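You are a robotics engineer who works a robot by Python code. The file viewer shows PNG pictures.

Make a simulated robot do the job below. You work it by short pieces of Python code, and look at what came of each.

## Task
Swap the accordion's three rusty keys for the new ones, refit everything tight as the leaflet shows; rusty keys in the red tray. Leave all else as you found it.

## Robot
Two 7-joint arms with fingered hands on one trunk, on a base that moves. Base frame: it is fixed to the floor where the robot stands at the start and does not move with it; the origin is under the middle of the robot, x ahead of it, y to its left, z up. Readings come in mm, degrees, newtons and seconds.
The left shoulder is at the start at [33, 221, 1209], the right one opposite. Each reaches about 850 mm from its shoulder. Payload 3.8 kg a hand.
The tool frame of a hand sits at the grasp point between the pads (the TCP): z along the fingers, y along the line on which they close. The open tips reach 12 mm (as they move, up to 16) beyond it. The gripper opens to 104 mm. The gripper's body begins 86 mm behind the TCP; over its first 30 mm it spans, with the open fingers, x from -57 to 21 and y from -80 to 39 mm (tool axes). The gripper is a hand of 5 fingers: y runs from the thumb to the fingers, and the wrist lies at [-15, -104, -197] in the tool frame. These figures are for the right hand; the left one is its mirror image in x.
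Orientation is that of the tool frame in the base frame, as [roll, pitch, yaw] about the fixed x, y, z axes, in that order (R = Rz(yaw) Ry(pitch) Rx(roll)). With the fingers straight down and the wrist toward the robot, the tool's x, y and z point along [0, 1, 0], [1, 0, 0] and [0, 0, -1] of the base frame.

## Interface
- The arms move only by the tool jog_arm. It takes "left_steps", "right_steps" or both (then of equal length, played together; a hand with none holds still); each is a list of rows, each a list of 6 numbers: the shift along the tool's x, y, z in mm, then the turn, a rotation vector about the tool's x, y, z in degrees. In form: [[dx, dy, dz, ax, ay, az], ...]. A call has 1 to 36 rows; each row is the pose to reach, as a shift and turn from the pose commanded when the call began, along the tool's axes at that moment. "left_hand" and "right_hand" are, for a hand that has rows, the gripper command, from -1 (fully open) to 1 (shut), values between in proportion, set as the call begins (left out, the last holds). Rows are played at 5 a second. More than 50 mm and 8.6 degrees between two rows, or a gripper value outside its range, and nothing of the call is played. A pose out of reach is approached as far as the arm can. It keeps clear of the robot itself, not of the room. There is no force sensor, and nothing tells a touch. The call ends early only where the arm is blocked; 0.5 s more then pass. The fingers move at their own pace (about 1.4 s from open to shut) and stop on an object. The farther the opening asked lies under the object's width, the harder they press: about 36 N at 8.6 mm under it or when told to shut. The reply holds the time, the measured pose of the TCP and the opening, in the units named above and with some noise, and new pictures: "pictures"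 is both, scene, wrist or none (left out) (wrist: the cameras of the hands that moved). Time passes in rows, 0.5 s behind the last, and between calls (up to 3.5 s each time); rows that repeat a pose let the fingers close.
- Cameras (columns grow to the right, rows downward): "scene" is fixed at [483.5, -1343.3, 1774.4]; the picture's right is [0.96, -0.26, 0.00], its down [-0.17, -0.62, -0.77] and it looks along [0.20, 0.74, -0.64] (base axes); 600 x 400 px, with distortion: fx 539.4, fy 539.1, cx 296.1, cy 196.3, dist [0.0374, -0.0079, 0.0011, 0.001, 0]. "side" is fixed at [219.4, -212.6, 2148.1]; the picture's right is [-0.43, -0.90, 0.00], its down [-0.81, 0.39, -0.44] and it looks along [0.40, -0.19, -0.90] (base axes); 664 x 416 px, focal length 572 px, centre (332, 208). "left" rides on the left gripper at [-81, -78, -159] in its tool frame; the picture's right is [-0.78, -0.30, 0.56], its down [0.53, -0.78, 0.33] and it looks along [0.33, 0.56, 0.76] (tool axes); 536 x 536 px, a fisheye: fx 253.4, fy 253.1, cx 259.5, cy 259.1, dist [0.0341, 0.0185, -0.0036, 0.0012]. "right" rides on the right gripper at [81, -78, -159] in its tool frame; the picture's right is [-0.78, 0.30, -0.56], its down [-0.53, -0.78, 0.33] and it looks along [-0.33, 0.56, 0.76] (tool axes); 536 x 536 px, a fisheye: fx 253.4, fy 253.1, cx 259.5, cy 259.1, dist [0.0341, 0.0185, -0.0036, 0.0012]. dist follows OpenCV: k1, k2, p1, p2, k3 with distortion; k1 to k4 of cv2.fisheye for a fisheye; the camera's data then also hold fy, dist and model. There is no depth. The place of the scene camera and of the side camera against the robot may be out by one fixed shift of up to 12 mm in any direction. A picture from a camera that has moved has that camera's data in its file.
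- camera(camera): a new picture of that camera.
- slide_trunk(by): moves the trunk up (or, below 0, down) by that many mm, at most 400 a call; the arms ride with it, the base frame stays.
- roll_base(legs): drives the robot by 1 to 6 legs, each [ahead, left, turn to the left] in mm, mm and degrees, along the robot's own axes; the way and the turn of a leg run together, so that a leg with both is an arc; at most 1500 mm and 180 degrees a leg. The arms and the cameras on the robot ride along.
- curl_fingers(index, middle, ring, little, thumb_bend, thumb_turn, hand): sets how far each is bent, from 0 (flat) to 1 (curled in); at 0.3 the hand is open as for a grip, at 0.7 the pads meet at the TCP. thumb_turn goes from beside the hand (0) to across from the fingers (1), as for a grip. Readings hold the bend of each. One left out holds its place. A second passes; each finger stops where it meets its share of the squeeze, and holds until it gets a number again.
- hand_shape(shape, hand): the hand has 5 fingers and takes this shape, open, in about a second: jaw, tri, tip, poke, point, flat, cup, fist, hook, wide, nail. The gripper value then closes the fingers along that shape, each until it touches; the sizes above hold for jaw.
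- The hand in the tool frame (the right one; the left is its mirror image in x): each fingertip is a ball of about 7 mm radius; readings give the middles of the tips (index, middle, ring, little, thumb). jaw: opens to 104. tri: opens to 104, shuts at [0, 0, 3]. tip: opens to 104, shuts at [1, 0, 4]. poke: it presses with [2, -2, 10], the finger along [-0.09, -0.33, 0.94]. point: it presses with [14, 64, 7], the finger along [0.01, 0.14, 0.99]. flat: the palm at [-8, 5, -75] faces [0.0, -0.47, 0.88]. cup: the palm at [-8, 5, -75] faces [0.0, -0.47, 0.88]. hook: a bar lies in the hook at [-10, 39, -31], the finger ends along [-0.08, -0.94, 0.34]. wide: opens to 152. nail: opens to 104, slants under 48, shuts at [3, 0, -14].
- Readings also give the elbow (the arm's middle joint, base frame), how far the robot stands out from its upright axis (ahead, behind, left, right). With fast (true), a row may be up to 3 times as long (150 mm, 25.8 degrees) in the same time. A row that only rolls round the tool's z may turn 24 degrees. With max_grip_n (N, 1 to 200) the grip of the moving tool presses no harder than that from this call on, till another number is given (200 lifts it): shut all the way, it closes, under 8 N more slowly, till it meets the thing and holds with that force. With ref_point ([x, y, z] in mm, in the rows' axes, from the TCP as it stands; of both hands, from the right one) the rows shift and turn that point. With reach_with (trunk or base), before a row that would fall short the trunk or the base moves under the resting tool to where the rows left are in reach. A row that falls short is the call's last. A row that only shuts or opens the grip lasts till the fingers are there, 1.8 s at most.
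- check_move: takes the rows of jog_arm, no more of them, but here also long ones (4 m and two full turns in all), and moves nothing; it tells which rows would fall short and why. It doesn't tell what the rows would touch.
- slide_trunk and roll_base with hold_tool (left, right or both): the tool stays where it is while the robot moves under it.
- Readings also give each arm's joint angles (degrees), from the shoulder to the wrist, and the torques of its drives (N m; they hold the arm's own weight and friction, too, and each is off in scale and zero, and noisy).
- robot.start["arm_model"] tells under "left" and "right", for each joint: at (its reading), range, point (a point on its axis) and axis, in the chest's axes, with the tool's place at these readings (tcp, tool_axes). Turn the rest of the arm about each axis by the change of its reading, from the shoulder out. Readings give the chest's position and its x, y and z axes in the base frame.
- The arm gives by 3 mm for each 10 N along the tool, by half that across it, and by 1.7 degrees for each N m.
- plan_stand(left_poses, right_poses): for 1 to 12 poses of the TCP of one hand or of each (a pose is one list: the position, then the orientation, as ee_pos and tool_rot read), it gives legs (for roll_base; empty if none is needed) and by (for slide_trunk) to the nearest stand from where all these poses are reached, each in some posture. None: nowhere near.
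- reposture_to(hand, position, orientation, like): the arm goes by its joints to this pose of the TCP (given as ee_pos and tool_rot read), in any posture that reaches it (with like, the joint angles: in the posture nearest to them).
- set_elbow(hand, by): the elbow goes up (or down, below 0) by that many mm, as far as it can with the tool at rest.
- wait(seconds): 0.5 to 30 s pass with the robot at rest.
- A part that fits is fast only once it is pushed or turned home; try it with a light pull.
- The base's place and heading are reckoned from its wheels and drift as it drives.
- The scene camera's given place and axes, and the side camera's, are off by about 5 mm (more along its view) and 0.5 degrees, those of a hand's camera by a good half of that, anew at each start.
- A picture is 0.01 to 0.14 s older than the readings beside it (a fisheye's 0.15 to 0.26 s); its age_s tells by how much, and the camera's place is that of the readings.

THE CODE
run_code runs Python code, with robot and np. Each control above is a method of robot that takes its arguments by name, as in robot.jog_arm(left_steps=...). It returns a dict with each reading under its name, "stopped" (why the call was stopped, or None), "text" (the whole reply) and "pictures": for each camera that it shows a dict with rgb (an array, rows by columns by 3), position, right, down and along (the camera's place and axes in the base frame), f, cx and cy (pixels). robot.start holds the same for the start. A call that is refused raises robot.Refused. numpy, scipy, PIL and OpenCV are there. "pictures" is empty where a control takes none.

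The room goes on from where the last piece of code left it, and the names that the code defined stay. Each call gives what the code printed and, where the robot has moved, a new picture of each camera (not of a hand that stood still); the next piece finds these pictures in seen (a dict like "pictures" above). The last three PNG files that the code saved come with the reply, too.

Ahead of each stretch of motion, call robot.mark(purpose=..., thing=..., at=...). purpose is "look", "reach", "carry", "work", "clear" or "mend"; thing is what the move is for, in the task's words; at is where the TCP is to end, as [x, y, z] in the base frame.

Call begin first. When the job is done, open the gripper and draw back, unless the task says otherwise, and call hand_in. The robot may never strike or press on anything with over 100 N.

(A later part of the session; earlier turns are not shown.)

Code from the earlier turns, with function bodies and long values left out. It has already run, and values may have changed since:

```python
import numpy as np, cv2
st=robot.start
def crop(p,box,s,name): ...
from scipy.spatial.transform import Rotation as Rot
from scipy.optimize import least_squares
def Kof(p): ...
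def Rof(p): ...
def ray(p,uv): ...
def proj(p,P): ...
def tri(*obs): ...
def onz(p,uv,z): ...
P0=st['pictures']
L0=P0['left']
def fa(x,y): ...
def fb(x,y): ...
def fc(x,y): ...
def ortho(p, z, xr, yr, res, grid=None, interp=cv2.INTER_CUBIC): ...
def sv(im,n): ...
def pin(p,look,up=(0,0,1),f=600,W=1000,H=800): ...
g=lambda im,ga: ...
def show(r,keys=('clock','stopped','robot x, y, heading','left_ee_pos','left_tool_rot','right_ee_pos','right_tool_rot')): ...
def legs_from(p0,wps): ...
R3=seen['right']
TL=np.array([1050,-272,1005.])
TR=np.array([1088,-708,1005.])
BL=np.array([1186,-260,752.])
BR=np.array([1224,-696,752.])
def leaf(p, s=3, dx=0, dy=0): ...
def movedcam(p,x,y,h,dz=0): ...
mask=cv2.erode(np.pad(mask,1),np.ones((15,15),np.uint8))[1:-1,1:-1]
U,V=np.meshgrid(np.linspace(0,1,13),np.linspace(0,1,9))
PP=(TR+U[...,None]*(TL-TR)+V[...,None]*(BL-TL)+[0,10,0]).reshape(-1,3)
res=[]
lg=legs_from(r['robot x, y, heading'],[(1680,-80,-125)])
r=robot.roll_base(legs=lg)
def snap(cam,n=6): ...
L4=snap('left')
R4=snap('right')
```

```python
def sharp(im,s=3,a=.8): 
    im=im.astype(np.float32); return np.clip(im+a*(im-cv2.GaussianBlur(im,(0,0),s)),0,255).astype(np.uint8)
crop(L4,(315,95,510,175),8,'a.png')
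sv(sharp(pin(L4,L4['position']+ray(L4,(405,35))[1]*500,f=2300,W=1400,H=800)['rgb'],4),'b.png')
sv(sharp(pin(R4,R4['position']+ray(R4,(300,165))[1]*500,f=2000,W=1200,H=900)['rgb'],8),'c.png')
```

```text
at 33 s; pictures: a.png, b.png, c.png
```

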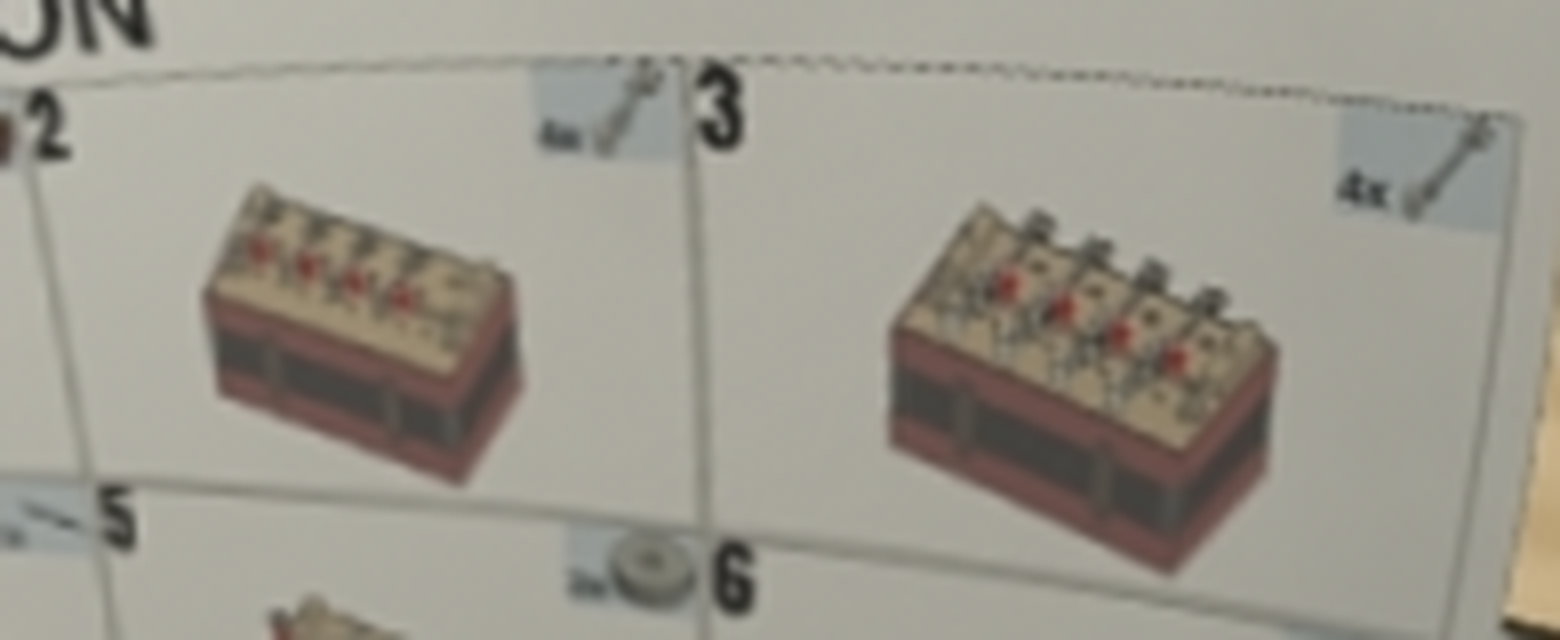

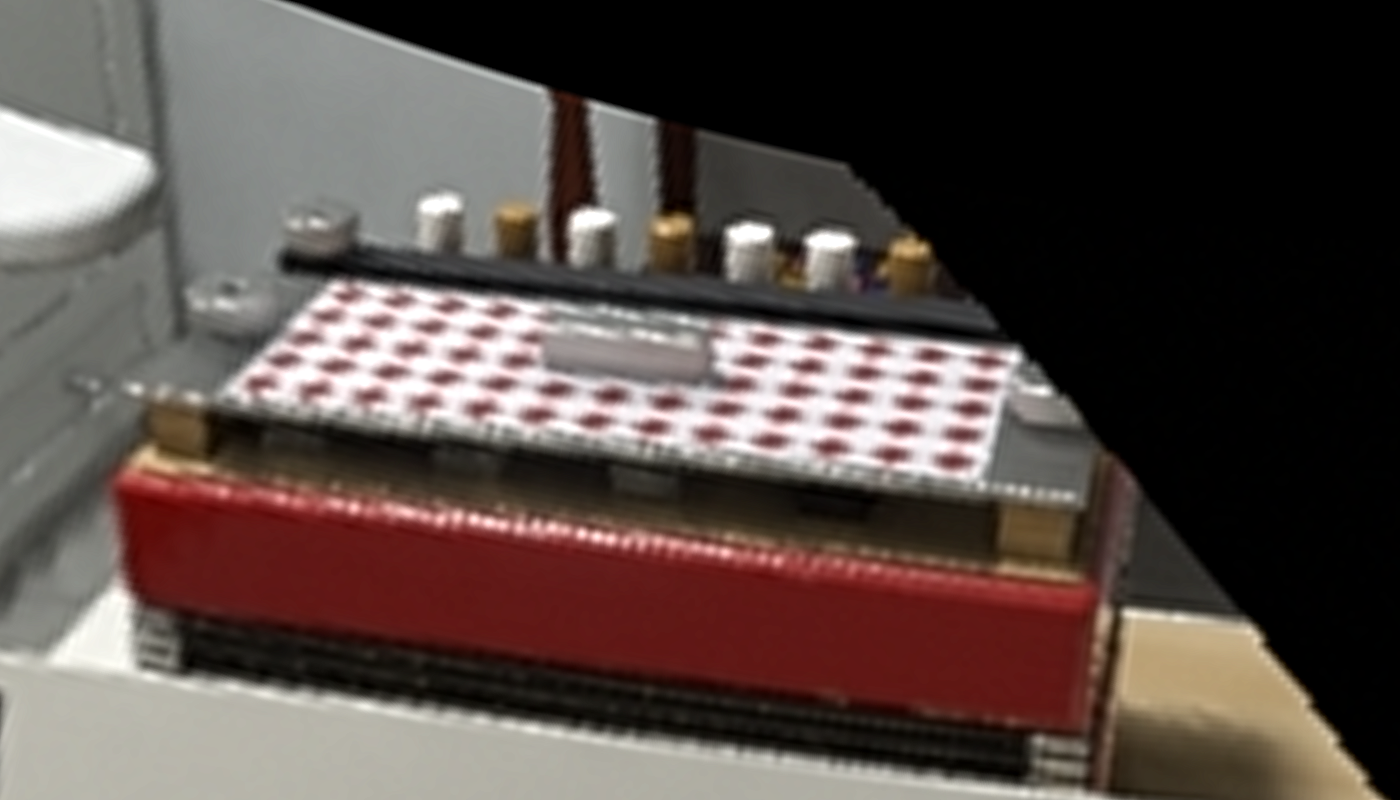

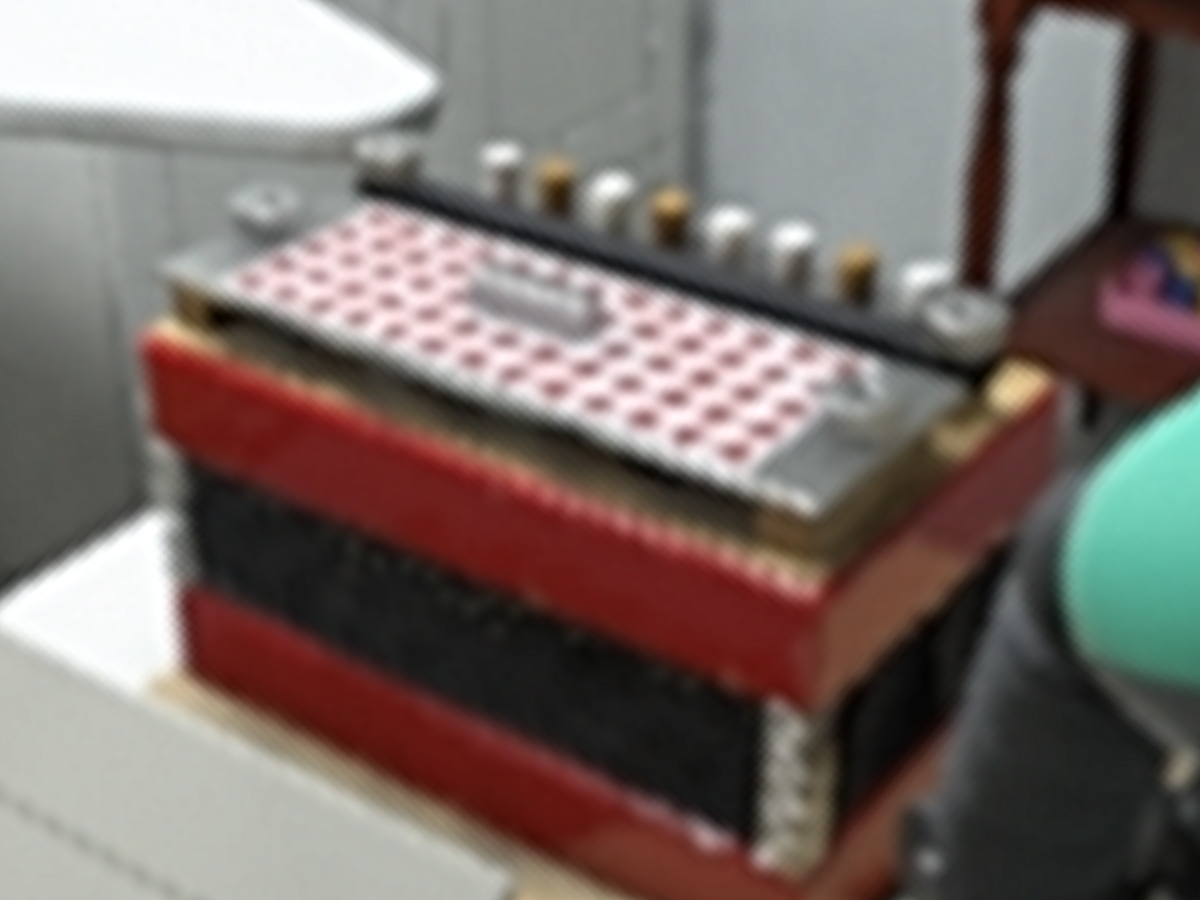

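```python
AM=st['arm_model']
def rotv(a,t):
    K=np.array([[0,-a[2],a[1]],[a[2],0,-a[0]],[-a[1],a[0],0]]);return np.eye(3)+np.sin(t)*K+(1-np.cos(t))*K@K
ARM={h:dict(q0=np.array(AM[h]['at']),p=np.array(AM[h]['point']),a=np.array(AM[h]['axis'])/np.linalg.norm(AM[h]['axis'],axis=1)[:,None],tcp=np.array(AM[h]['tcp']),R=np.array(AM[h]['tool_axes']).T,lim=np.array(AM[h]['range'])) for h in('left','right')}
def fk(h,q):
    A=ARM[h];R=np.eye(3);t=np.zeros(3);ax=[];pt=[]
    for i in range(7):
        ax.append(R@A['a'][i]);pt.append(R@A['p'][i]+t)
        Ri=rotv(A['a'][i],np.radians(q[i]-A['q0'][i]));t=R@(A['p'][i]-Ri@A['p'][i])+t;R=R@Ri
    return R@A['tcp']+t,R@A['R'],np.array(ax),np.array(pt)
def ik(h,p,R,q,n=60,m=4):
    lim=ARM[h]['lim'];q=np.array(q,float);mid=lim.mean(1);hw=(lim[:,1]-lim[:,0])/2
    for it in range(n):
        pp,RR,ax,pt=fk(h,q)
        e=np.r_[p-pp,200*Rot.from_matrix(R@RR.T).as_rotvec()]
        J=np.vstack([np.cross(ax,pp-pt).T,200*ax.T])
        Ji=J.T@np.linalg.inv(J@J.T+100*np.eye(6))
        z=-0.15*((q-mid)/hw)**5 if it<n-12 else np.zeros(7)
        dq=Ji@e+(np.eye(7)-Ji@J)@z; dq*=min(1,.3/max(np.abs(dq).max(),1e-9))
        q=np.clip(q+np.degrees(dq),lim[:,0]+m,lim[:,1]-m)
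    return q,np.linalg.norm(e)
def Rdown(yaw): return Rot.from_euler('xyz',[180,0,yaw],degrees=True).as_matrix()
def chest(x,y,h,dz=0):
    Rz=Rot.from_euler('z',h,degrees=True).as_matrix()
    return Rz@np.array([-6.5,2.5,1211.8+dz])+[x,y,0],Rz@np.array(st['chest axes']).T
def yawrange(h,P,ch,y0=95):
    c,Rc=ch;p=Rc.T@(np.array(P)-c)
    q0,e=ik(h,p,Rc.T@Rdown(y0),[30,30,0,90,0,-60,0],100)
    if e>2: return None
    out=[]
    for s in(-1,1):
        q=q0;y=y0
        while abs(y-y0)<200:
            q2,e=ik(h,p,Rc.T@Rdown(y+10*s),q,25)
            if e>2:break
            q=q2;y+=10*s
        out.append(y)
    return out
NUT=dict(bL=(695,-412,958),bR=(715,-665,958),gL=(763,-405,958),gR=(785,-659,958))
for by in(-450,-560,-660):
  for dz in(0,90,170):
    ch=chest(260,by,5,dz)
    print(by,dz,[(k,yawrange('left',v,ch),yawrange('right',v,ch)) for k,v in NUT.items()])
```

```text
-450 0 [('bL', [-105, 95], [95, 295]), ('bR', None, [45, 295]), ('gL', [-65, 195], [65, 255]), ('gR', None, [-25, 245])]
-450 90 [('bL', [-105, 145], [45, 295]), ('bR', None, [5, 295]), ('gL', [-55, 145], [45, 255]), ('gR', None, [-5, 285])]
-450 170 [('bL', [-105, 165], [25, 295]), ('bR', None, [-15, 295]), ('gL', [-35, 185], [5, 225]), ('gR', None, [-85, 265])]
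-560 0 [('bL', [-105, 105], [25, 265]), ('bR', [-55, 145], [65, 295]), ('gL', [-65, 125], [35, 225]), ('gR', [-25, 135], [-25, 255])]
-560 90 [('bL', [-105, 165], [65, 255]), ('bR', [-45, 135], [25, 295]), ('gL', [-85, 165], [45, 215]), ('gR', [-15, 125], [15, 285])]
-560 170 [('bL', [-105, 185], [45, 235]), ('bR', [-35, 125], [5, 295]), ('gL', [-55, 185], [55, 205]), ('gR', [-5, 115], [-5, 245])]
-660 0 [('bL', [-105, 195], [85, 215]), ('bR', [-85, 105], [85, 295]), ('gL', [-55, 215], [95, 185]), ('gR', [-45, 175], [65, 255])]
-660 90 [('bL', [-105, 185], [85, 215]), ('bR', [-95, 135], [35, 295]), ('gL', [-75, 185], [95, 185]), ('gR', [-35, 155], [45, 245])]
-660 170 [('bL', [-105, 205], [95, 195]), ('bR', [-65, 155], [15, 295]), ('gL', [-45, 215], None), ('gR', [-15, 155], [-5, 225])]
at 33 s; pictures: none, as the robot has not moved
```

```python
robot.mark(purpose='reach',thing='accordion',at=[725,-480,1081])
lg=legs_from(r['robot x, y, heading'],[(1631,329,-50),(1510,570,3.5),(1330,659,3.5),(1160,717,3.5),(950,790,3.5)]);print(lg)
r=robot.roll_base(legs=lg); show(r)
if not r['stopped']:
    lg=legs_from(r['robot x, y, heading'],[(170,730,3.5),(100,400,4),(190,-430,4.5)]);print(lg)
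    r=robot.roll_base(legs=lg); show(r)
```

```text
[[-446.3, -27.2, 73.3], [-214.0, 180.1, 53.5], [-174.2, 99.8, 0.0], [-166.1, 68.3, 0.0], [-205.2, 85.7, 0.0]]
clock 42.9
stopped None
robot x, y, heading [971.2, 802.2, 1.3]
left_ee_pos [1455.5, 720.8, 1087.6]
left_tool_rot [179.9, 0.2, 91.3]
right_ee_pos [1374.9, 345.7, 1094.4]
right_tool_rot [179.9, 0.1, 91.4]
[[-803.6, -38.6, 2.2], [-91.4, -324.7, 0.5], [28.2, -834.4, 0.5]]
clock 54.9
stopped None
robot x, y, heading [181.3, -427.4, 3.0]
left_ee_pos [667.2, -492.2, 1085.7]
left_tool_rot [180.0, -0.1, 93.1]
right_ee_pos [598.5, -869.3, 1091.5]
right_tool_rot [180.0, 0.0, 93.1]
at 55 s; pictures: scene, right, left, side
```

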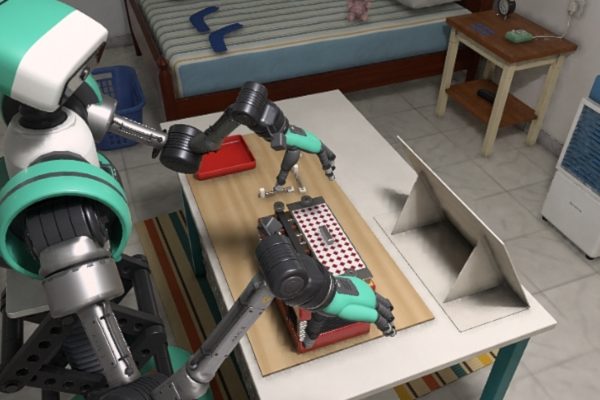

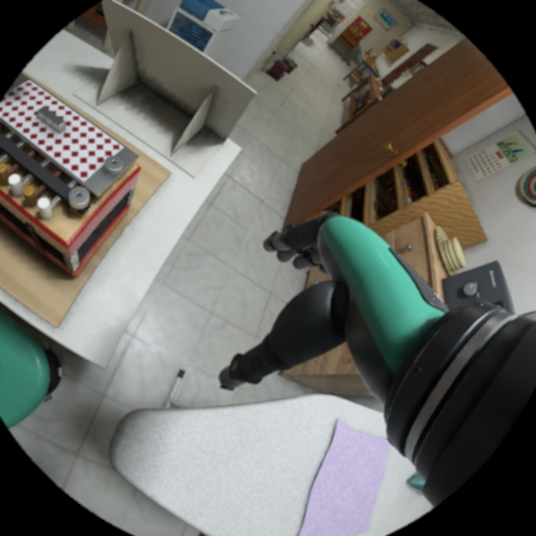

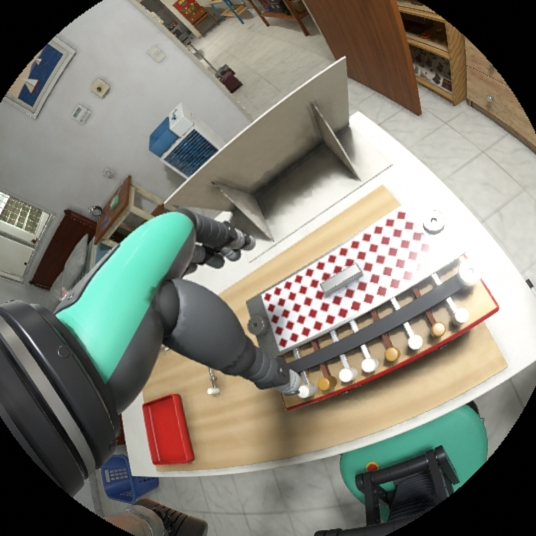

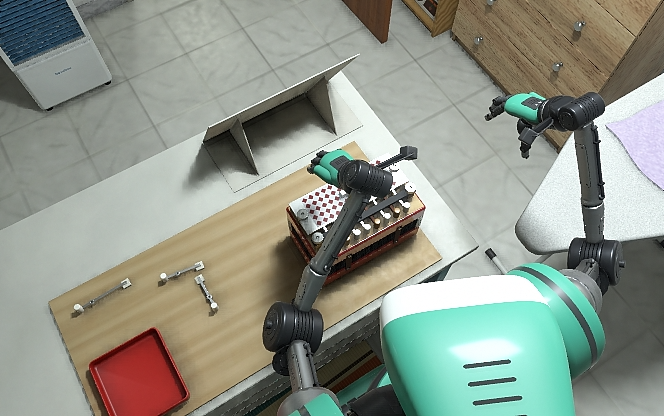

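```python
L5=snap('left');R5=snap('right');SD5=snap('side');SC5=snap('scene')
print(L5['position'],R5['position'])
sv(np.vstack([ortho(p,958,(600,900),(-760,-340),.4,50) for p in (L5,R5)]),'a.png')
sv(np.hstack([ortho(p,752,(400,1300),(-900,400),1.8,100) for p in (L5,R5)]),'b.png')
```

```text
[ 591.6 -577.  1245.4] [ 516.1 -792.6 1251.1]
at 55 s; pictures: a.png, b.png
```

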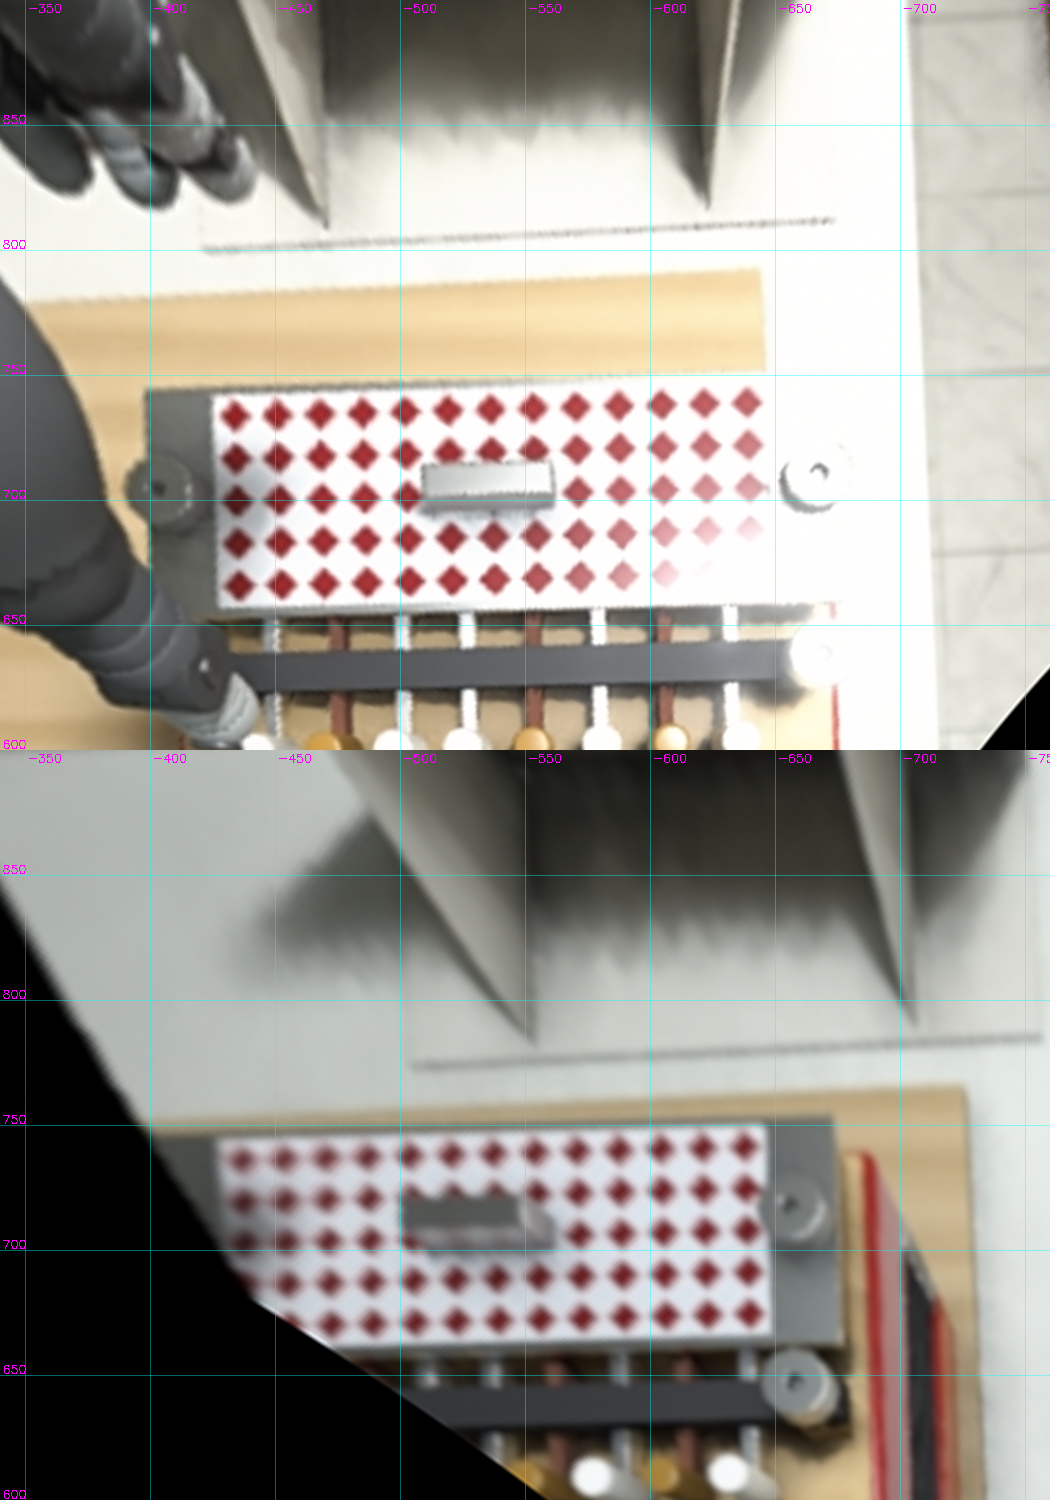

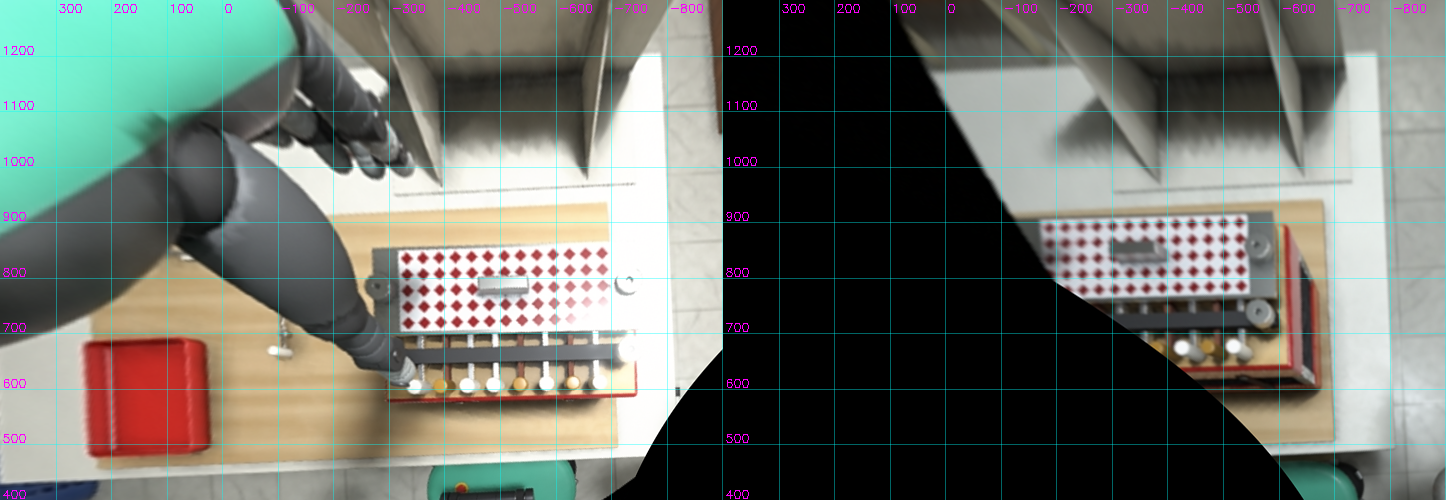

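```python
def TR_(r,h): return np.array(r[h+'_ee_pos'],float),Rot.from_euler('xyz',r[h+'_tool_rot'],degrees=True).as_matrix()
def gpts(g):  # g: x,y,z,yaw,pitch_i,pitch_j
    I,J=np.meshgrid(np.arange(13)-6,np.arange(5)-2); c,s=np.cos(np.radians(g[3])),np.sin(np.radians(g[3]))
    u=J.ravel()*g[5]; v=I.ravel()*g[4]
    return np.c_[g[0]+c*u-s*v,g[1]+s*u+c*v,np.full(65,g[2])]
def patch(p,C,half,res=.4,f=True):
    n=int(half/res); a=np.arange(-n,n+1)*res; Y,X=np.meshgrid(-a,-a)
    uv=proj(p,np.c_[C[0]+X.ravel(),C[1]+Y.ravel(),np.full(X.size,C[2])]).astype(np.float32)
    return cv2.remap(p['rgbf'] if 'rgbf' in p else np.asarray(p['rgb'],np.float32),uv[:,0].reshape(X.shape),uv[:,1].reshape(X.shape),cv2.INTER_CUBIC),X,Y
def diamonds(p,g,skip=()):
    out={}
    for k,C in enumerate(gpts(g)):
        if k in skip: continue
        C=C.copy(); ok=True
        for it in range(4):
            im,X,Y=patch(p,C,8.4)
            G=im[...,1]; rr=np.hypot(X,Y); ring=(np.abs(X)+np.abs(Y)>10.5)&(np.maximum(np.abs(X),np.abs(Y))<8)
            bg=np.median(G[ring]); w=np.clip((bg-G)/max(bg,1)-.12,0,None)*(np.abs(X)+np.abs(Y)<9.5)
            if w.sum()<5: ok=False;break
            d=np.array([(w*X).sum(),(w*Y).sum()])/w.sum(); C[:2]+=d
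        if not ok: continue
        cen=im[rr<2].mean(0)
        if cen[0]<1.35*cen[1] or bg<70 or np.percentile(G[ring],3)<.72*bg or np.abs(d).max()>.15: continue
        out[k]=proj(p,C)[0]
    return out
SK=[2*13+i for i in(5,6,7)]+[3*13+i for i in(4,5,6,7,8)]+[2*13+4,2*13+8]
dL=diamonds(L5,[702,-537,958,1.2,17.1,17.1],SK); dR=diamonds(R5,[705.5,-537.5,958,1.6,16.8,16.7],SK)
print(len(dL),len(dR))
for p,d in((L5,dL),(R5,dR)):
    ks=list(d); uv=np.array([d[k] for k in ks])
    s=least_squares(lambda g:(proj(p,gpts([g[0],g[1],g[2],g[3],17.25,g[4]])[ks])-uv).ravel(),[702,-537,958,1.2,17.1],loss='soft_l1',f_scale=.2); print(s.x.round(2).tolist(),s.fun.std())
T=np.array([tri((L5,dL[k]),(R5,dR[k]))[0] for k in dL if k in dR]); print(T.mean(0),T[:,2].std())
robot.mark(purpose='reach',thing='left grille nut',at=[703,-409,965])
r=robot.hand_shape(shape='tri',hand='left'); print(r['text'])
```

```text
50 48
[703.57, -536.53, 955.17, 1.54, 17.13] 0.1034182633026095
[710.86, -530.84, 949.54, 1.59, 17.17] 0.14092819677737348
[ 707.8 -532.4  957. ] 1.4084272932180637
clock: 55.8
left_ee_pos: [667.4, -492.5, 1086.9]
left_tool_rot: [180.0, -0.1, 93.1]
left_finger_gap: 102.1
left_shape: tri
left_bend: [0.31, 0.3, 0.92, 0.93, 0.3, 0.97]
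left_fingertips: [[-7.7, 57.8, 3.9], [8.4, 59.3, 4.1], [24.7, -8.1, -50.2], [36.6, -9.8, -56.1], [-0.1, -60.0, 1.7]]
left_joint angles: [59.9, -10.9, -44.1, 95.1, 5.7, -115.6, 47.4]
left_joint torques: [11.71, -4.86, 2.17, 3.19, -0.29, 0.54, -0.3]
left_elbow: [451.5, -265.0, 1062.8]
right_ee_pos: [596.6, -869.8, 1090.0]
right_tool_rot: [180.0, 0.0, 93.1]
right_finger_gap: 103.7
right_shape: jaw
right_bend: [0.3, 0.3, 0.3, 0.3, 0.3, 0.97]
right_fingertips: [[5.2, 58.1, 3.3], [-11.1, 59.1, 3.8], [-28.0, 58.7, -0.4], [-42.6, 57.0, -19.0], [-0.3, -59.3, 1.7]]
right_joint angles: [11.3, 49.7, 38.2, 117.3, 59.3, -105.4, -0.3]
right_joint torques: [6.23, 10.91, 3.89, 2.0, 0.0, 0.76, -0.09]
right_elbow: [278.4, -874.7, 1039.6]
trunk travel left (down, up): [-283.0, 173.0]
robot x, y, heading: [181.2, -427.3, 2.9]
stands out: [558.0, 360.0, 333.0, 530.0]
chest position: [174.8, -424.8, 1212.3]
chest axes: [[0.9954, 0.053, -0.0801], [-0.0532, 0.9986, 0.0002], [0.08, 0.0041, 0.9968]]
at 56 s; pictures: scene, side
```

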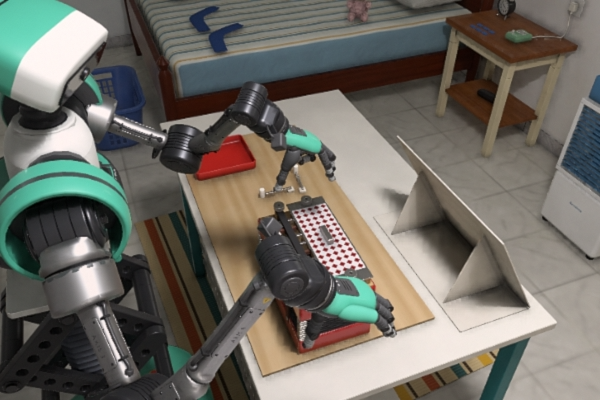

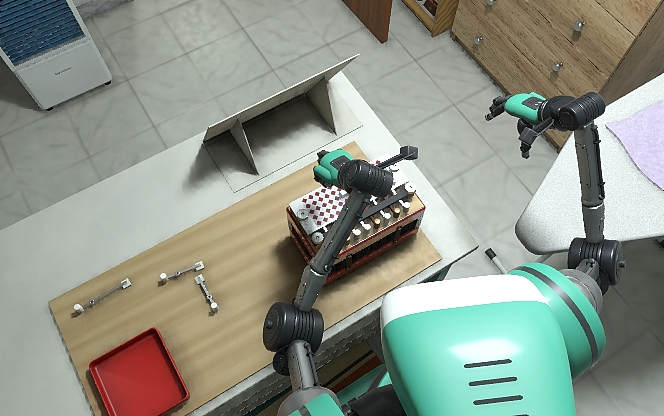

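```python
np.set_printoptions(precision=2,suppress=True,linewidth=170)
for h in('left','right'):
    ps=[robot.camera(camera=h) for _ in range(6)]
    print(ps[0].keys())
    ps=[p['pictures'][h] for p in ps]
    print(np.array([np.r_[p['position'],1000*p['along'],p['age_s']] for p in ps]))
    print('pixel noise',np.std([np.asarray(p['rgb'],float)[200:300,300:400] for p in ps],0).mean())
    P,R=TR_(r,h); print('mount',R.T@(ps[0]['position']-P),(Rof(ps[0])@R).round(4).tolist())
    P,R=TR_(st,h); print('mount0',R.T@(P0[h]['position']-P),(Rof(P0[h])@R).round(4).tolist())
    pp,RR,_,_=fk(h,r[h+'_joint angles']); Rc=np.array(r['chest axes']).T; print('fk',Rc@pp+r['chest position'])
```

```text
dict_keys(['stopped', 'text', 'taken', 'pictures'])
[[ 592.9  -577.7  1244.    536.2   364.2  -761.5     0.22]
 [ 592.9  -577.7  1244.    536.2   364.2  -761.5     0.22]
 [ 592.9  -577.7  1244.    536.2   364.2  -761.5     0.22]
 [ 592.9  -577.7  1244.    536.2   364.2  -761.5     0.22]
 [ 592.9  -577.7  1244.    536.2   364.2  -761.5     0.22]
 [ 592.9  -577.7  1244.    536.2   364.2  -761.5     0.22]]
pixel noise 5.386025034940397
mount [ -80.77  -79.   -157.24] [[-0.7767, -0.2966, 0.5557], [0.5344, -0.7771, 0.3323], [0.3333, 0.5551, 0.7621]]
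mount0 [ -82.38  -80.   -157.66] [[-0.7748, -0.2966, 0.5584], [0.5356, -0.7772, 0.3305], [0.336, 0.555, 0.7609]]
fk [ 667.16 -492.98 1087.6 ]
dict_keys(['stopped', 'text', 'taken', 'pictures'])
[[ 515.7  -793.5  1251.2   573.4  -303.   -761.2     0.18]
 [ 515.7  -793.5  1251.2   573.4  -303.   -761.2     0.18]
 [ 515.7  -793.5  1251.2   573.4  -303.   -761.2     0.18]
 [ 515.7  -793.5  1251.2   573.4  -303.   -761.2     0.18]
 [ 515.7  -793.5  1251.2   573.4  -303.   -761.2     0.18]
 [ 515.7  -793.5  1251.2   573.4  -303.   -761.2     0.18]]
pixel noise 3.1370490501586077
mount [  80.56  -76.66 -161.2 ] [[-0.7765, 0.2958, -0.5564], [-0.5346, -0.7766, 0.3332], [-0.3336, 0.5562, 0.7612]]
mount0 [  81.92  -78.6  -160.94] [[-0.7783, 0.2944, -0.5546], [-0.5323, -0.7778, 0.3341], [-0.3331, 0.5553, 0.7621]]
fk [ 598.72 -870.9  1091.8 ]
at 56 s; pictures: none, as the robot has not moved
```

```python
def snap(cam,n=6):
    ps=[robot.camera(camera=cam)['pictures'][cam] for _ in range(n)]
    q=dict(ps[-1]); q['rgbf']=np.mean([np.asarray(p['rgb'],np.float32) for p in ps],0); q['rgb']=np.clip(q['rgbf']+.5,0,255).astype(np.uint8)
    u,_,vt=np.linalg.svd(Rof(q)); q['right'],q['down'],q['along']=u@vt
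    return q
def orth(M): u,_,vt=np.linalg.svd(np.array(M,float)); return u@vt
MNT={'left':(np.array([-81.,-78,-159]),orth([[-0.7767,-0.2958,0.5561],[0.5342,-0.7771,0.3327],[0.3337,0.5555,0.7616]])),
     'right':(np.array([81.,-78,-159]),orth([[-0.7767,0.2958,-0.5561],[-0.5342,-0.7771,0.3327],[-0.3337,0.5555,0.7616]]))}
HE={'left':np.zeros(6),'right':np.zeros(6)}
def mount(h,he=None):
    he=HE[h] if he is None else he
    return MNT[h][0]+he[:3], MNT[h][1]@Rot.from_rotvec(np.radians(he[3:])).as_matrix().T
def camat(p,h,P,R,he=None):
    t,M=mount(h,he); q=dict(p); q['position']=P+R@t; q['right'],q['down'],q['along']=M@R.T; return q
def toolcam(p,h,he=None): return camat(p,h,np.zeros(3),np.eye(3),he)
def sphere_outline(p,C,rad,n=60):
    a=np.array(C,float)-p['position'];D=np.linalg.norm(a);a/=D;u=np.cross(a,[.3,.5,.8]);u/=np.linalg.norm(u);v=np.cross(a,u);t=np.linspace(0,2*np.pi,n)
    return C+(np.cos(t)[:,None]*u+np.sin(t)[:,None]*v)*rad*D/np.sqrt(D*D-rad*rad)
def draw(v,pts,col=(0,255,0),dots=False):
    uv=proj(v,pts)
    if dots:
        for w in uv: cv2.circle(v['rgb'],tuple(np.round(w*16).astype(int).tolist()),24,col,-1,cv2.LINE_AA,4)
    else: cv2.polylines(v['rgb'],[np.round(uv*16).astype(np.int32)],False,col,1,cv2.LINE_AA,4)
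L6=snap('left');R6=snap('right')
rows=[]
for h,p in(('left',L6),('right',R6)):
    q=toolcam(p,h);tips=np.array(r[h+'_fingertips']);row=[]
    for C in((tips[0]+tips[1])/2,tips[4]):
        v=pin(q,C,up=(0,0,-1),f=2200,W=600,H=500); v['rgb']=g(v['rgb'],.75)
        for t in tips[[0,1,4]]: draw(v,sphere_outline(v,t,7),dots=True)
        row.append(v['rgb'])
    rows.append(np.hstack(row))
sv(np.vstack(rows),'a.png'); sv(L6['rgb'],'b.png')
```

```text
at 56 s; pictures: a.png, b.png
```

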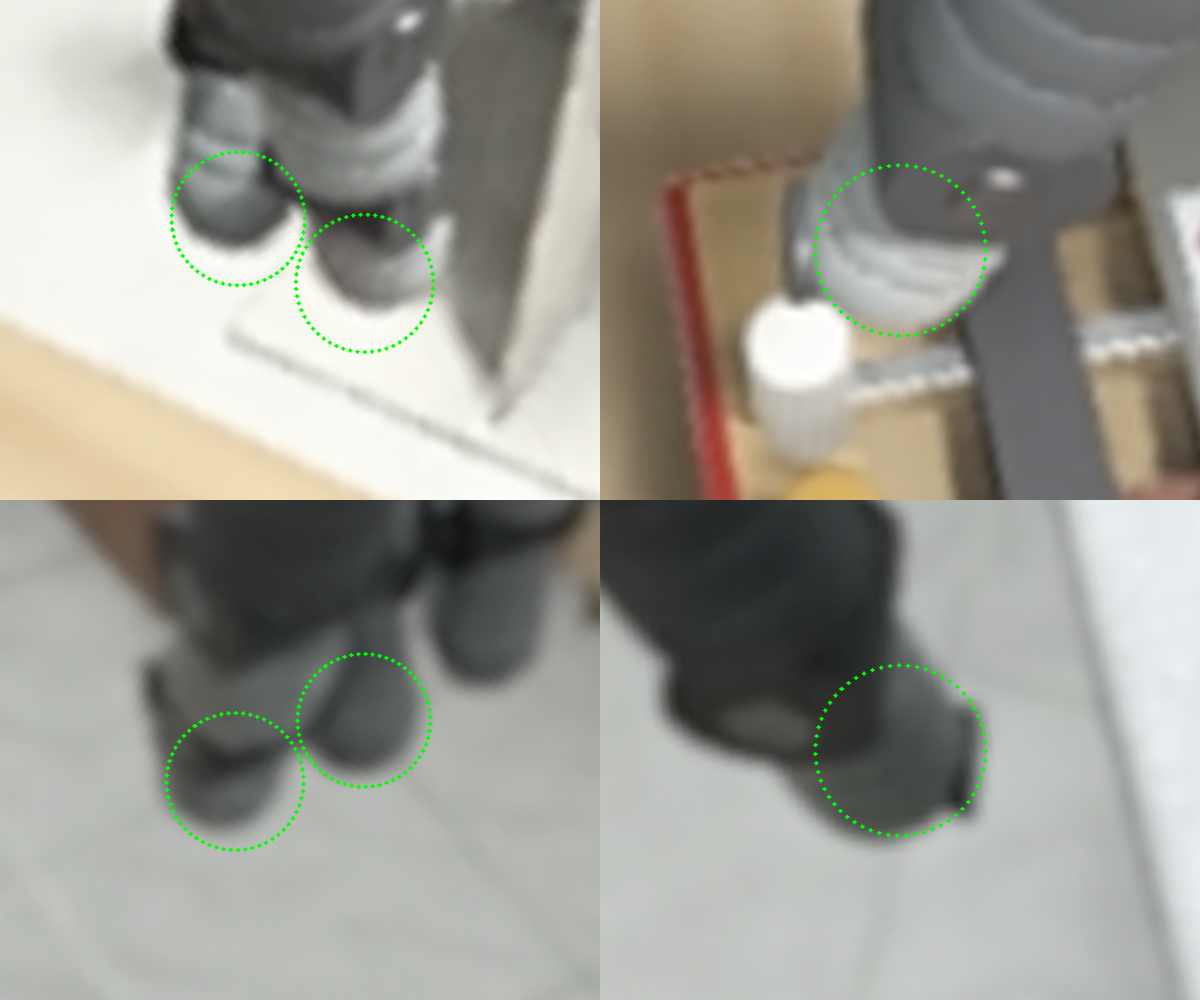

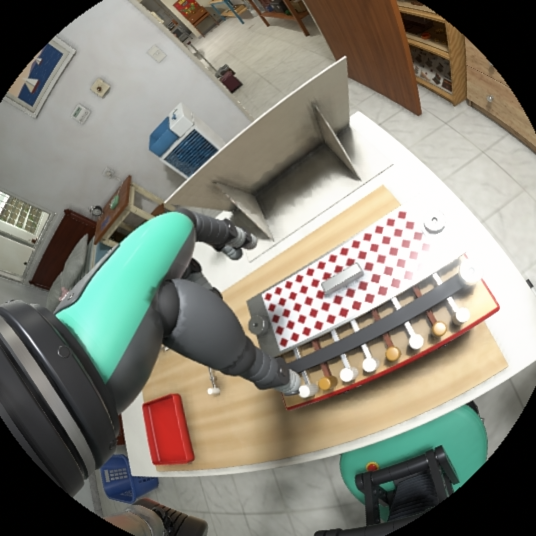

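```python
from scipy.spatial.transform import Slerp
def campose(p,h):
    t,M=MNT[h]; R=Rof(p).T@M; return p['position']-R@t,orth(R)
def yawof(R): return np.degrees(np.arctan2(R[1,0],R[0,0]))
CMD={}
CMD['left']=(np.array([667.4,-492.6,1086.0]),Rdown(93.05))
CMD['right']=(np.array([597.8,-870.0,1090.8]),Rdown(93.05))
def path(start,wps,step=40,ang=8,roll=22,ease=True):
    # wps: (P, R or yaw[, step]); returns list of poses
    out=[];P,R=start
    for w in wps:
        Q=np.array(w[0],float); s=w[2] if len(w)>2 else step
        if np.isscalar(w[1]): R2=Rdown(w[1])
        else: R2=w[1]
        rv=Rot.from_matrix(R.T@R2).as_rotvec(); a=np.degrees(np.linalg.norm(rv)); d=np.linalg.norm(Q-P)
        pure=d<1e-6 and np.hypot(rv[0],rv[1])<1e-6
        n=max(1,int(np.ceil(max(d/s,a/(roll if pure else ang))-1e-9)))
        for i in range(1,n+1): out.append((P+(Q-P)*i/n,R@Rot.from_rotvec(rv*i/n).as_matrix()))
        P,R=Q,R2
    return out
def torows(start,poses):
    P,R=start
    return [np.r_[R.T@(Q-P),np.degrees(Rot.from_matrix(R.T@R2).as_rotvec())].round(4).tolist() for Q,R2 in poses]
def gv(mm): return float(np.clip(1-mm/52.,-1,1))
LAST={'r':r}; HIST=[]
def play(h,poses,grip=None,quiet=False,**kw):
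    r=None
    for i in range(0,len(poses),36):
        ch=poses[i:i+36]; a={h+'_steps':torows(CMD[h],ch)}
        if grip is not None and i==0: a[h+'_hand']=grip
        r=robot.jog_arm(**a,**kw); LAST['r']=r; HIST.append((h,ch[-1],r))
        if r['stopped']:
            print('STOPPED',r['stopped']); CMD[h]=TR_(r,h); return r
        CMD[h]=ch[-1]
    if not quiet: rep(h,r)
    return r
def rep(h,r):
    P,R=TR_(r,h); C,RC=CMD[h]
    print('%s t=%.1f cmd'%(h[0],r['clock']),C.round(1),'yaw %.1f'%yawof(RC),'err',(P-C).round(1),np.degrees(Rot.from_matrix(R@RC.T).as_rotvec()).round(1),'gap',r[h+'_finger_gap'],'tips',np.array(r[h+'_fingertips'])[[0,1,4]].tolist())
def go(h,*wps,grip=None,step=40,ang=8,roll=22,**kw): return play(h,path(CMD[h],wps,step,ang,roll),grip,**kw)
def chk(h,*wps):
    rows=torows(CMD[h],path(CMD[h],wps,step=400,ang=60,roll=60))
    t=robot.check_move(**{h+'_steps':rows}); print(t['text'])
gL=np.array([703.,-409,962])
chk('left',((690,-450,1050),20),(gL+[0,0,45],-50),(gL,-50),(gL,40),(gL,130),(gL,150))
```

```text
every row is in reach
left fingertips at the last pose, as now bent (base frame): [[738.0, -363.0, 960.0], [723.0, -354.0, 959.0], [676.0, -404.0, 1013.0], [665.0, -398.0, 1019.0], [672.0, -461.0, 961.0]]
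at 56 s; pictures: scene, side
```

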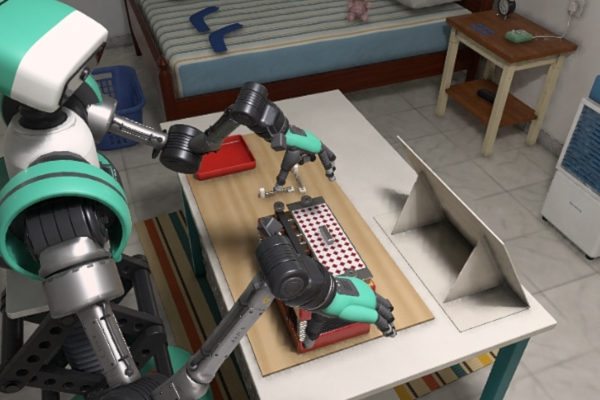

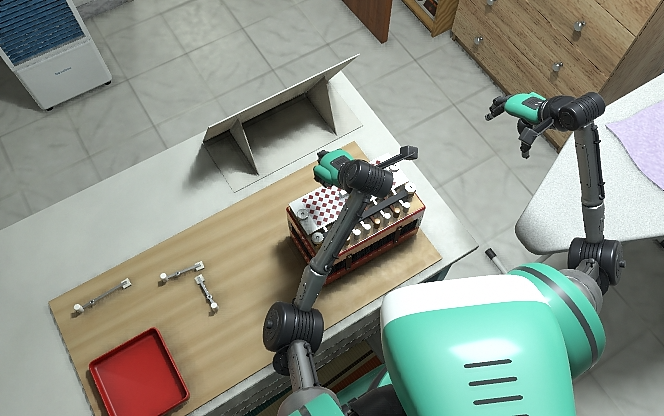

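```python
def path(start,wps,step=40,ang=8,roll=22,ease=True):
    out=[];P,R=start
    for j,w in enumerate(wps):
        Q=np.array(w[0],float); s=w[2] if len(w)>2 else step
        R2=Rdown(w[1]) if np.isscalar(w[1]) else w[1]
        rv=Rot.from_matrix(R.T@R2).as_rotvec(); a=np.degrees(np.linalg.norm(rv)); d=np.linalg.norm(Q-P)
        pure=d<1e-6 and np.hypot(rv[0],rv[1])<1e-6
        n=max(1,int(np.ceil(max(d/s,a/(roll if pure else ang))-1e-9)))
        fr=np.arange(1,n+1)/n
        if ease and j==len(wps)-1 and max(d/n,3*a/n)>4: fr=np.r_[fr[:-1],1-.15/n,1]
        for f in fr: out.append((P+(Q-P)*f,R@Rot.from_rotvec(rv*f).as_matrix()))
        P,R=Q,R2
    return out
VIEWS=[]
def view(h,n=6):
    p=snap(h,n); p['h']=h; p['cmd']=CMD[h]; p['read']=TR_(LAST['r'],h); p['tips']=np.array(LAST['r'][h+'_fingertips']); VIEWS.append(p); return p
for p,h in((L6,'left'),(R6,'right')): p['h']=h;p['cmd']=CMD[h];p['read']=TR_(r,h);p['tips']=np.array(r[h+'_fingertips'])
robot.mark(purpose='reach',thing='left grille nut',at=[703,-409,965])
r=go('left',((688,-447,1045),20),grip=gv(42)); L7=view('left')
r=go('left',((703,-409,1000),-50)); L8=view('left')
sv(np.hstack([L7['rgb'],L8['rgb']]),'a.png')
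print(r['left_joint angles'],r['left_elbow'],r['chest position'])
```

```text
l t=58.5 cmd [ 688. -447. 1045.] yaw 20.0 err [-1.1 -0.5  0.2] [-0.   0.1  0.1] gap 41.6 tips [[-9.0, 27.9, 4.3], [8.7, 28.2, 3.4], [0.5, -29.3, 3.2]]
l t=61.0 cmd [ 703. -409. 1000.] yaw -50.0 err [-2.5 -0.3  0.5] [-0.1  0.  -0.2] gap 41.6 tips [[-9.0, 27.9, 4.3], [8.7, 28.2, 3.4], [0.5, -29.3, 3.2]]
[84.3, -1.3, -61.4, 35.0, 96.7, -108.6, -103.1] [491.9, -221.3, 1171.5] [174.7, -424.5, 1212.4]
at 61 s; pictures: scene, left, side, a.png
```

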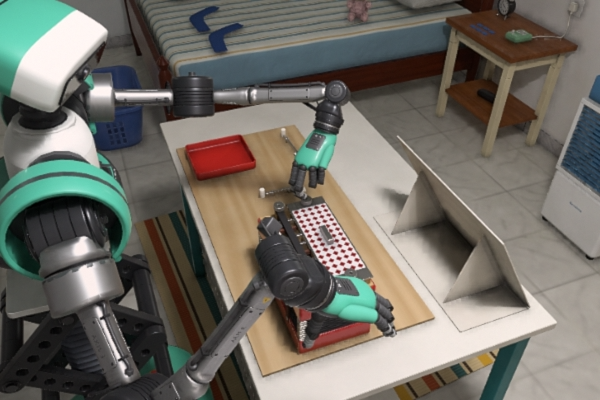

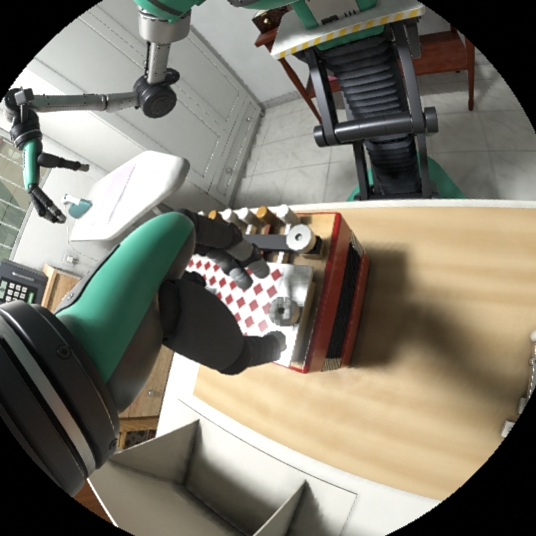

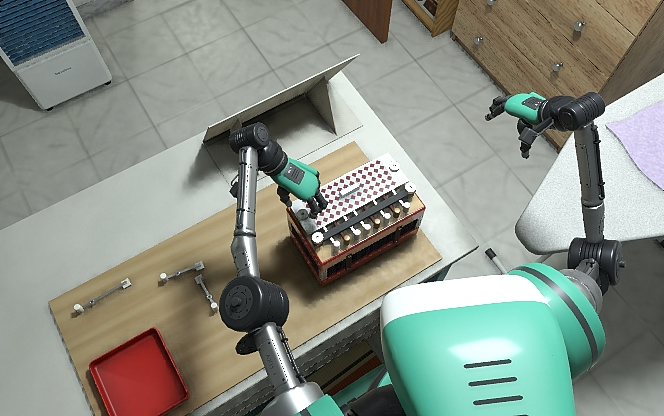

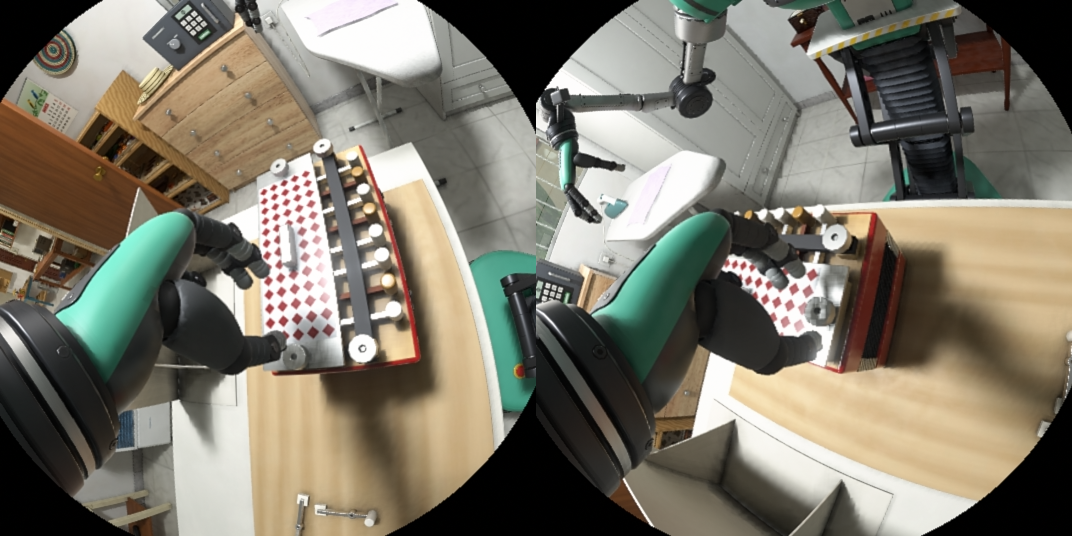

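```python
G=np.array([705.,-535,955,1.55,17.25,17.15])
def fitcam(p,d,G):
    ks=list(d);uv=np.array([d[k] for k in ks]);X=gpts(G)[ks];R0_=Rof(p)
    def mk(x):
        q=dict(p);q['position']=p['position']+x[:3];q['right'],q['down'],q['along']=R0_@Rot.from_rotvec(np.radians(x[3:])).as_matrix();return q
    s=least_squares(lambda x:np.r_[(proj(mk(x),X)-uv).ravel()/.15,x[:3]/4,x[3:]/.4],np.zeros(6),loss='soft_l1')
    return mk(s.x),np.abs(s.fun[:-6].reshape(-1,2)).max(1)*.15,ks
def getd(p,G,skip=SK):
    q=camat(p,p['h'],*campose(p,p['h']))
    d=diamonds(q,G,skip)
    if len(d)<4: return d
    q,_,_=fitcam(q,d,G); d=diamonds(q,G,skip); q,e,ks=fitcam(q,d,G)
    return {k:d[k] for k,x in zip(ks,e) if x<.45}
for p,h,rr in((L5,'left',None),(R5,'right',None)):
    p['h']=h;p['cmd']=CMD['right'] if h=='right' else L6['cmd']
L5['read']=(np.array([667.2,-492.2,1085.7]),Rot.from_euler('xyz',[180,-.1,93.1],degrees=True).as_matrix())
R5['read']=(np.array([598.5,-869.3,1091.5]),Rot.from_euler('xyz',[180,0,93.1],degrees=True).as_matrix())
BAV=[L5,L6,L7,L8,R5,R6]
for p in BAV:
    p['d']=getd(p,G if p['h']=='left' else G+[5,4,-4,0,0,0]); print(len(p['d']),end=' ')
def dpose(P,R,P2,R2): return np.r_[P-P2,np.degrees(Rot.from_matrix(R@R2.T).as_rotvec())]
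def BA(V,G0,verbose=True):
    n=len(V); base=[campose(p,p['h']) for p in V]
    def unpack(x): return x[:6],{'left':x[6:12],'right':x[12:18]},x[18:30].reshape(2,6),x[30:].reshape(n,6)
    def pose(i,d): return base[i][0]+d[:3],Rot.from_rotvec(np.radians(d[3:])).as_matrix()@base[i][1]
    s6=lambda a,b:np.array([a]*3+[b]*3)
    def f(x):
        g_,he,co,D=unpack(x);X=gpts(g_);o=[he['left']/s6(2,.25),he['right']/s6(2,.25),(co/s6(1,.1)).ravel()]
        for i,p in enumerate(V):
            P,R=pose(i,D[i]);q=camat(p,p['h'],P,R,he[p['h']]);ks=list(p['d'])
            if ks:o.append((proj(q,X[ks])-np.array([p['d'][k] for k in ks])).ravel()/.25)
            o+= [D[i]/s6(.8,.08),dpose(P,R,*p['read'])/s6(.8,.08),(dpose(P,R,*p['cmd'])-co[int(p['h']=='right')])/s6(.8,.15)]
        return np.concatenate(o)
    s=least_squares(f,np.r_[G0,HE['left'],HE['right'],np.zeros(12+6*n)],loss='soft_l1',f_scale=2)
    sdv=np.sqrt(np.diag(np.linalg.inv(s.jac.T@s.jac)));g_,he,co,D=unpack(s.x)
    if verbose:
        print('\nG',g_,sdv[:6]);print('HE L',he['left'],sdv[6:12]);print('HE R',he['right'],sdv[12:18]);print('cmd off',co,'rms',s.fun.std())
    for i,p in enumerate(V):
        p['tool']=pose(i,D[i]);p['q']=camat(p,p['h'],*p['tool'],he[p['h']])
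        if verbose: print(p['h'][0],dpose(*p['tool'],*p['cmd']))
    return g_,he
G,he=BA(BAV,G); HE.update(he)
sv(np.vstack([np.hstack([ortho(p['q'],G[2]+13,(615,735),(y-45,y+45),.25,10) for p in pp]) for y,pp in((-408,(L6,L7,L8)),(-662,(L6,L7,R6)))]),'a.png')
```

```text
50 49 41 9 46 45 
G [ 703.65 -535.62  957.27    1.49   16.92   16.77] [0.42 0.5  2.51 0.16 0.07 0.08]
HE L [ 1.04  1.61  3.4   0.07  0.27 -0.1 ] [0.76 0.7  2.18 0.09 0.09 0.16]
HE R [ 0.92 -1.2  -3.36  0.34 -0.02 -0.02] [1.56 1.38 2.18 0.12 0.1  0.16]
cmd off [[-0.9   0.03  0.11 -0.    0.01 -0.01]
 [ 0.08  0.25  0.6  -0.01 -0.    0.03]] rms 0.4663848380866515
l [-0.83 -0.28  0.16  0.05 -0.01 -0.06]
l [-0.82  0.67  0.26  0.09  0.03 -0.01]
l [-1.08 -0.19 -0.2  -0.01 -0.    0.11]
l [-1.45 -0.03  0.31 -0.17  0.01 -0.13]
r [ 0.22  0.22  0.86 -0.04  0.01  0.07]
r [-0.    0.43  0.72 -0.01 -0.02  0.07]
at 61 s; pictures: a.png
```

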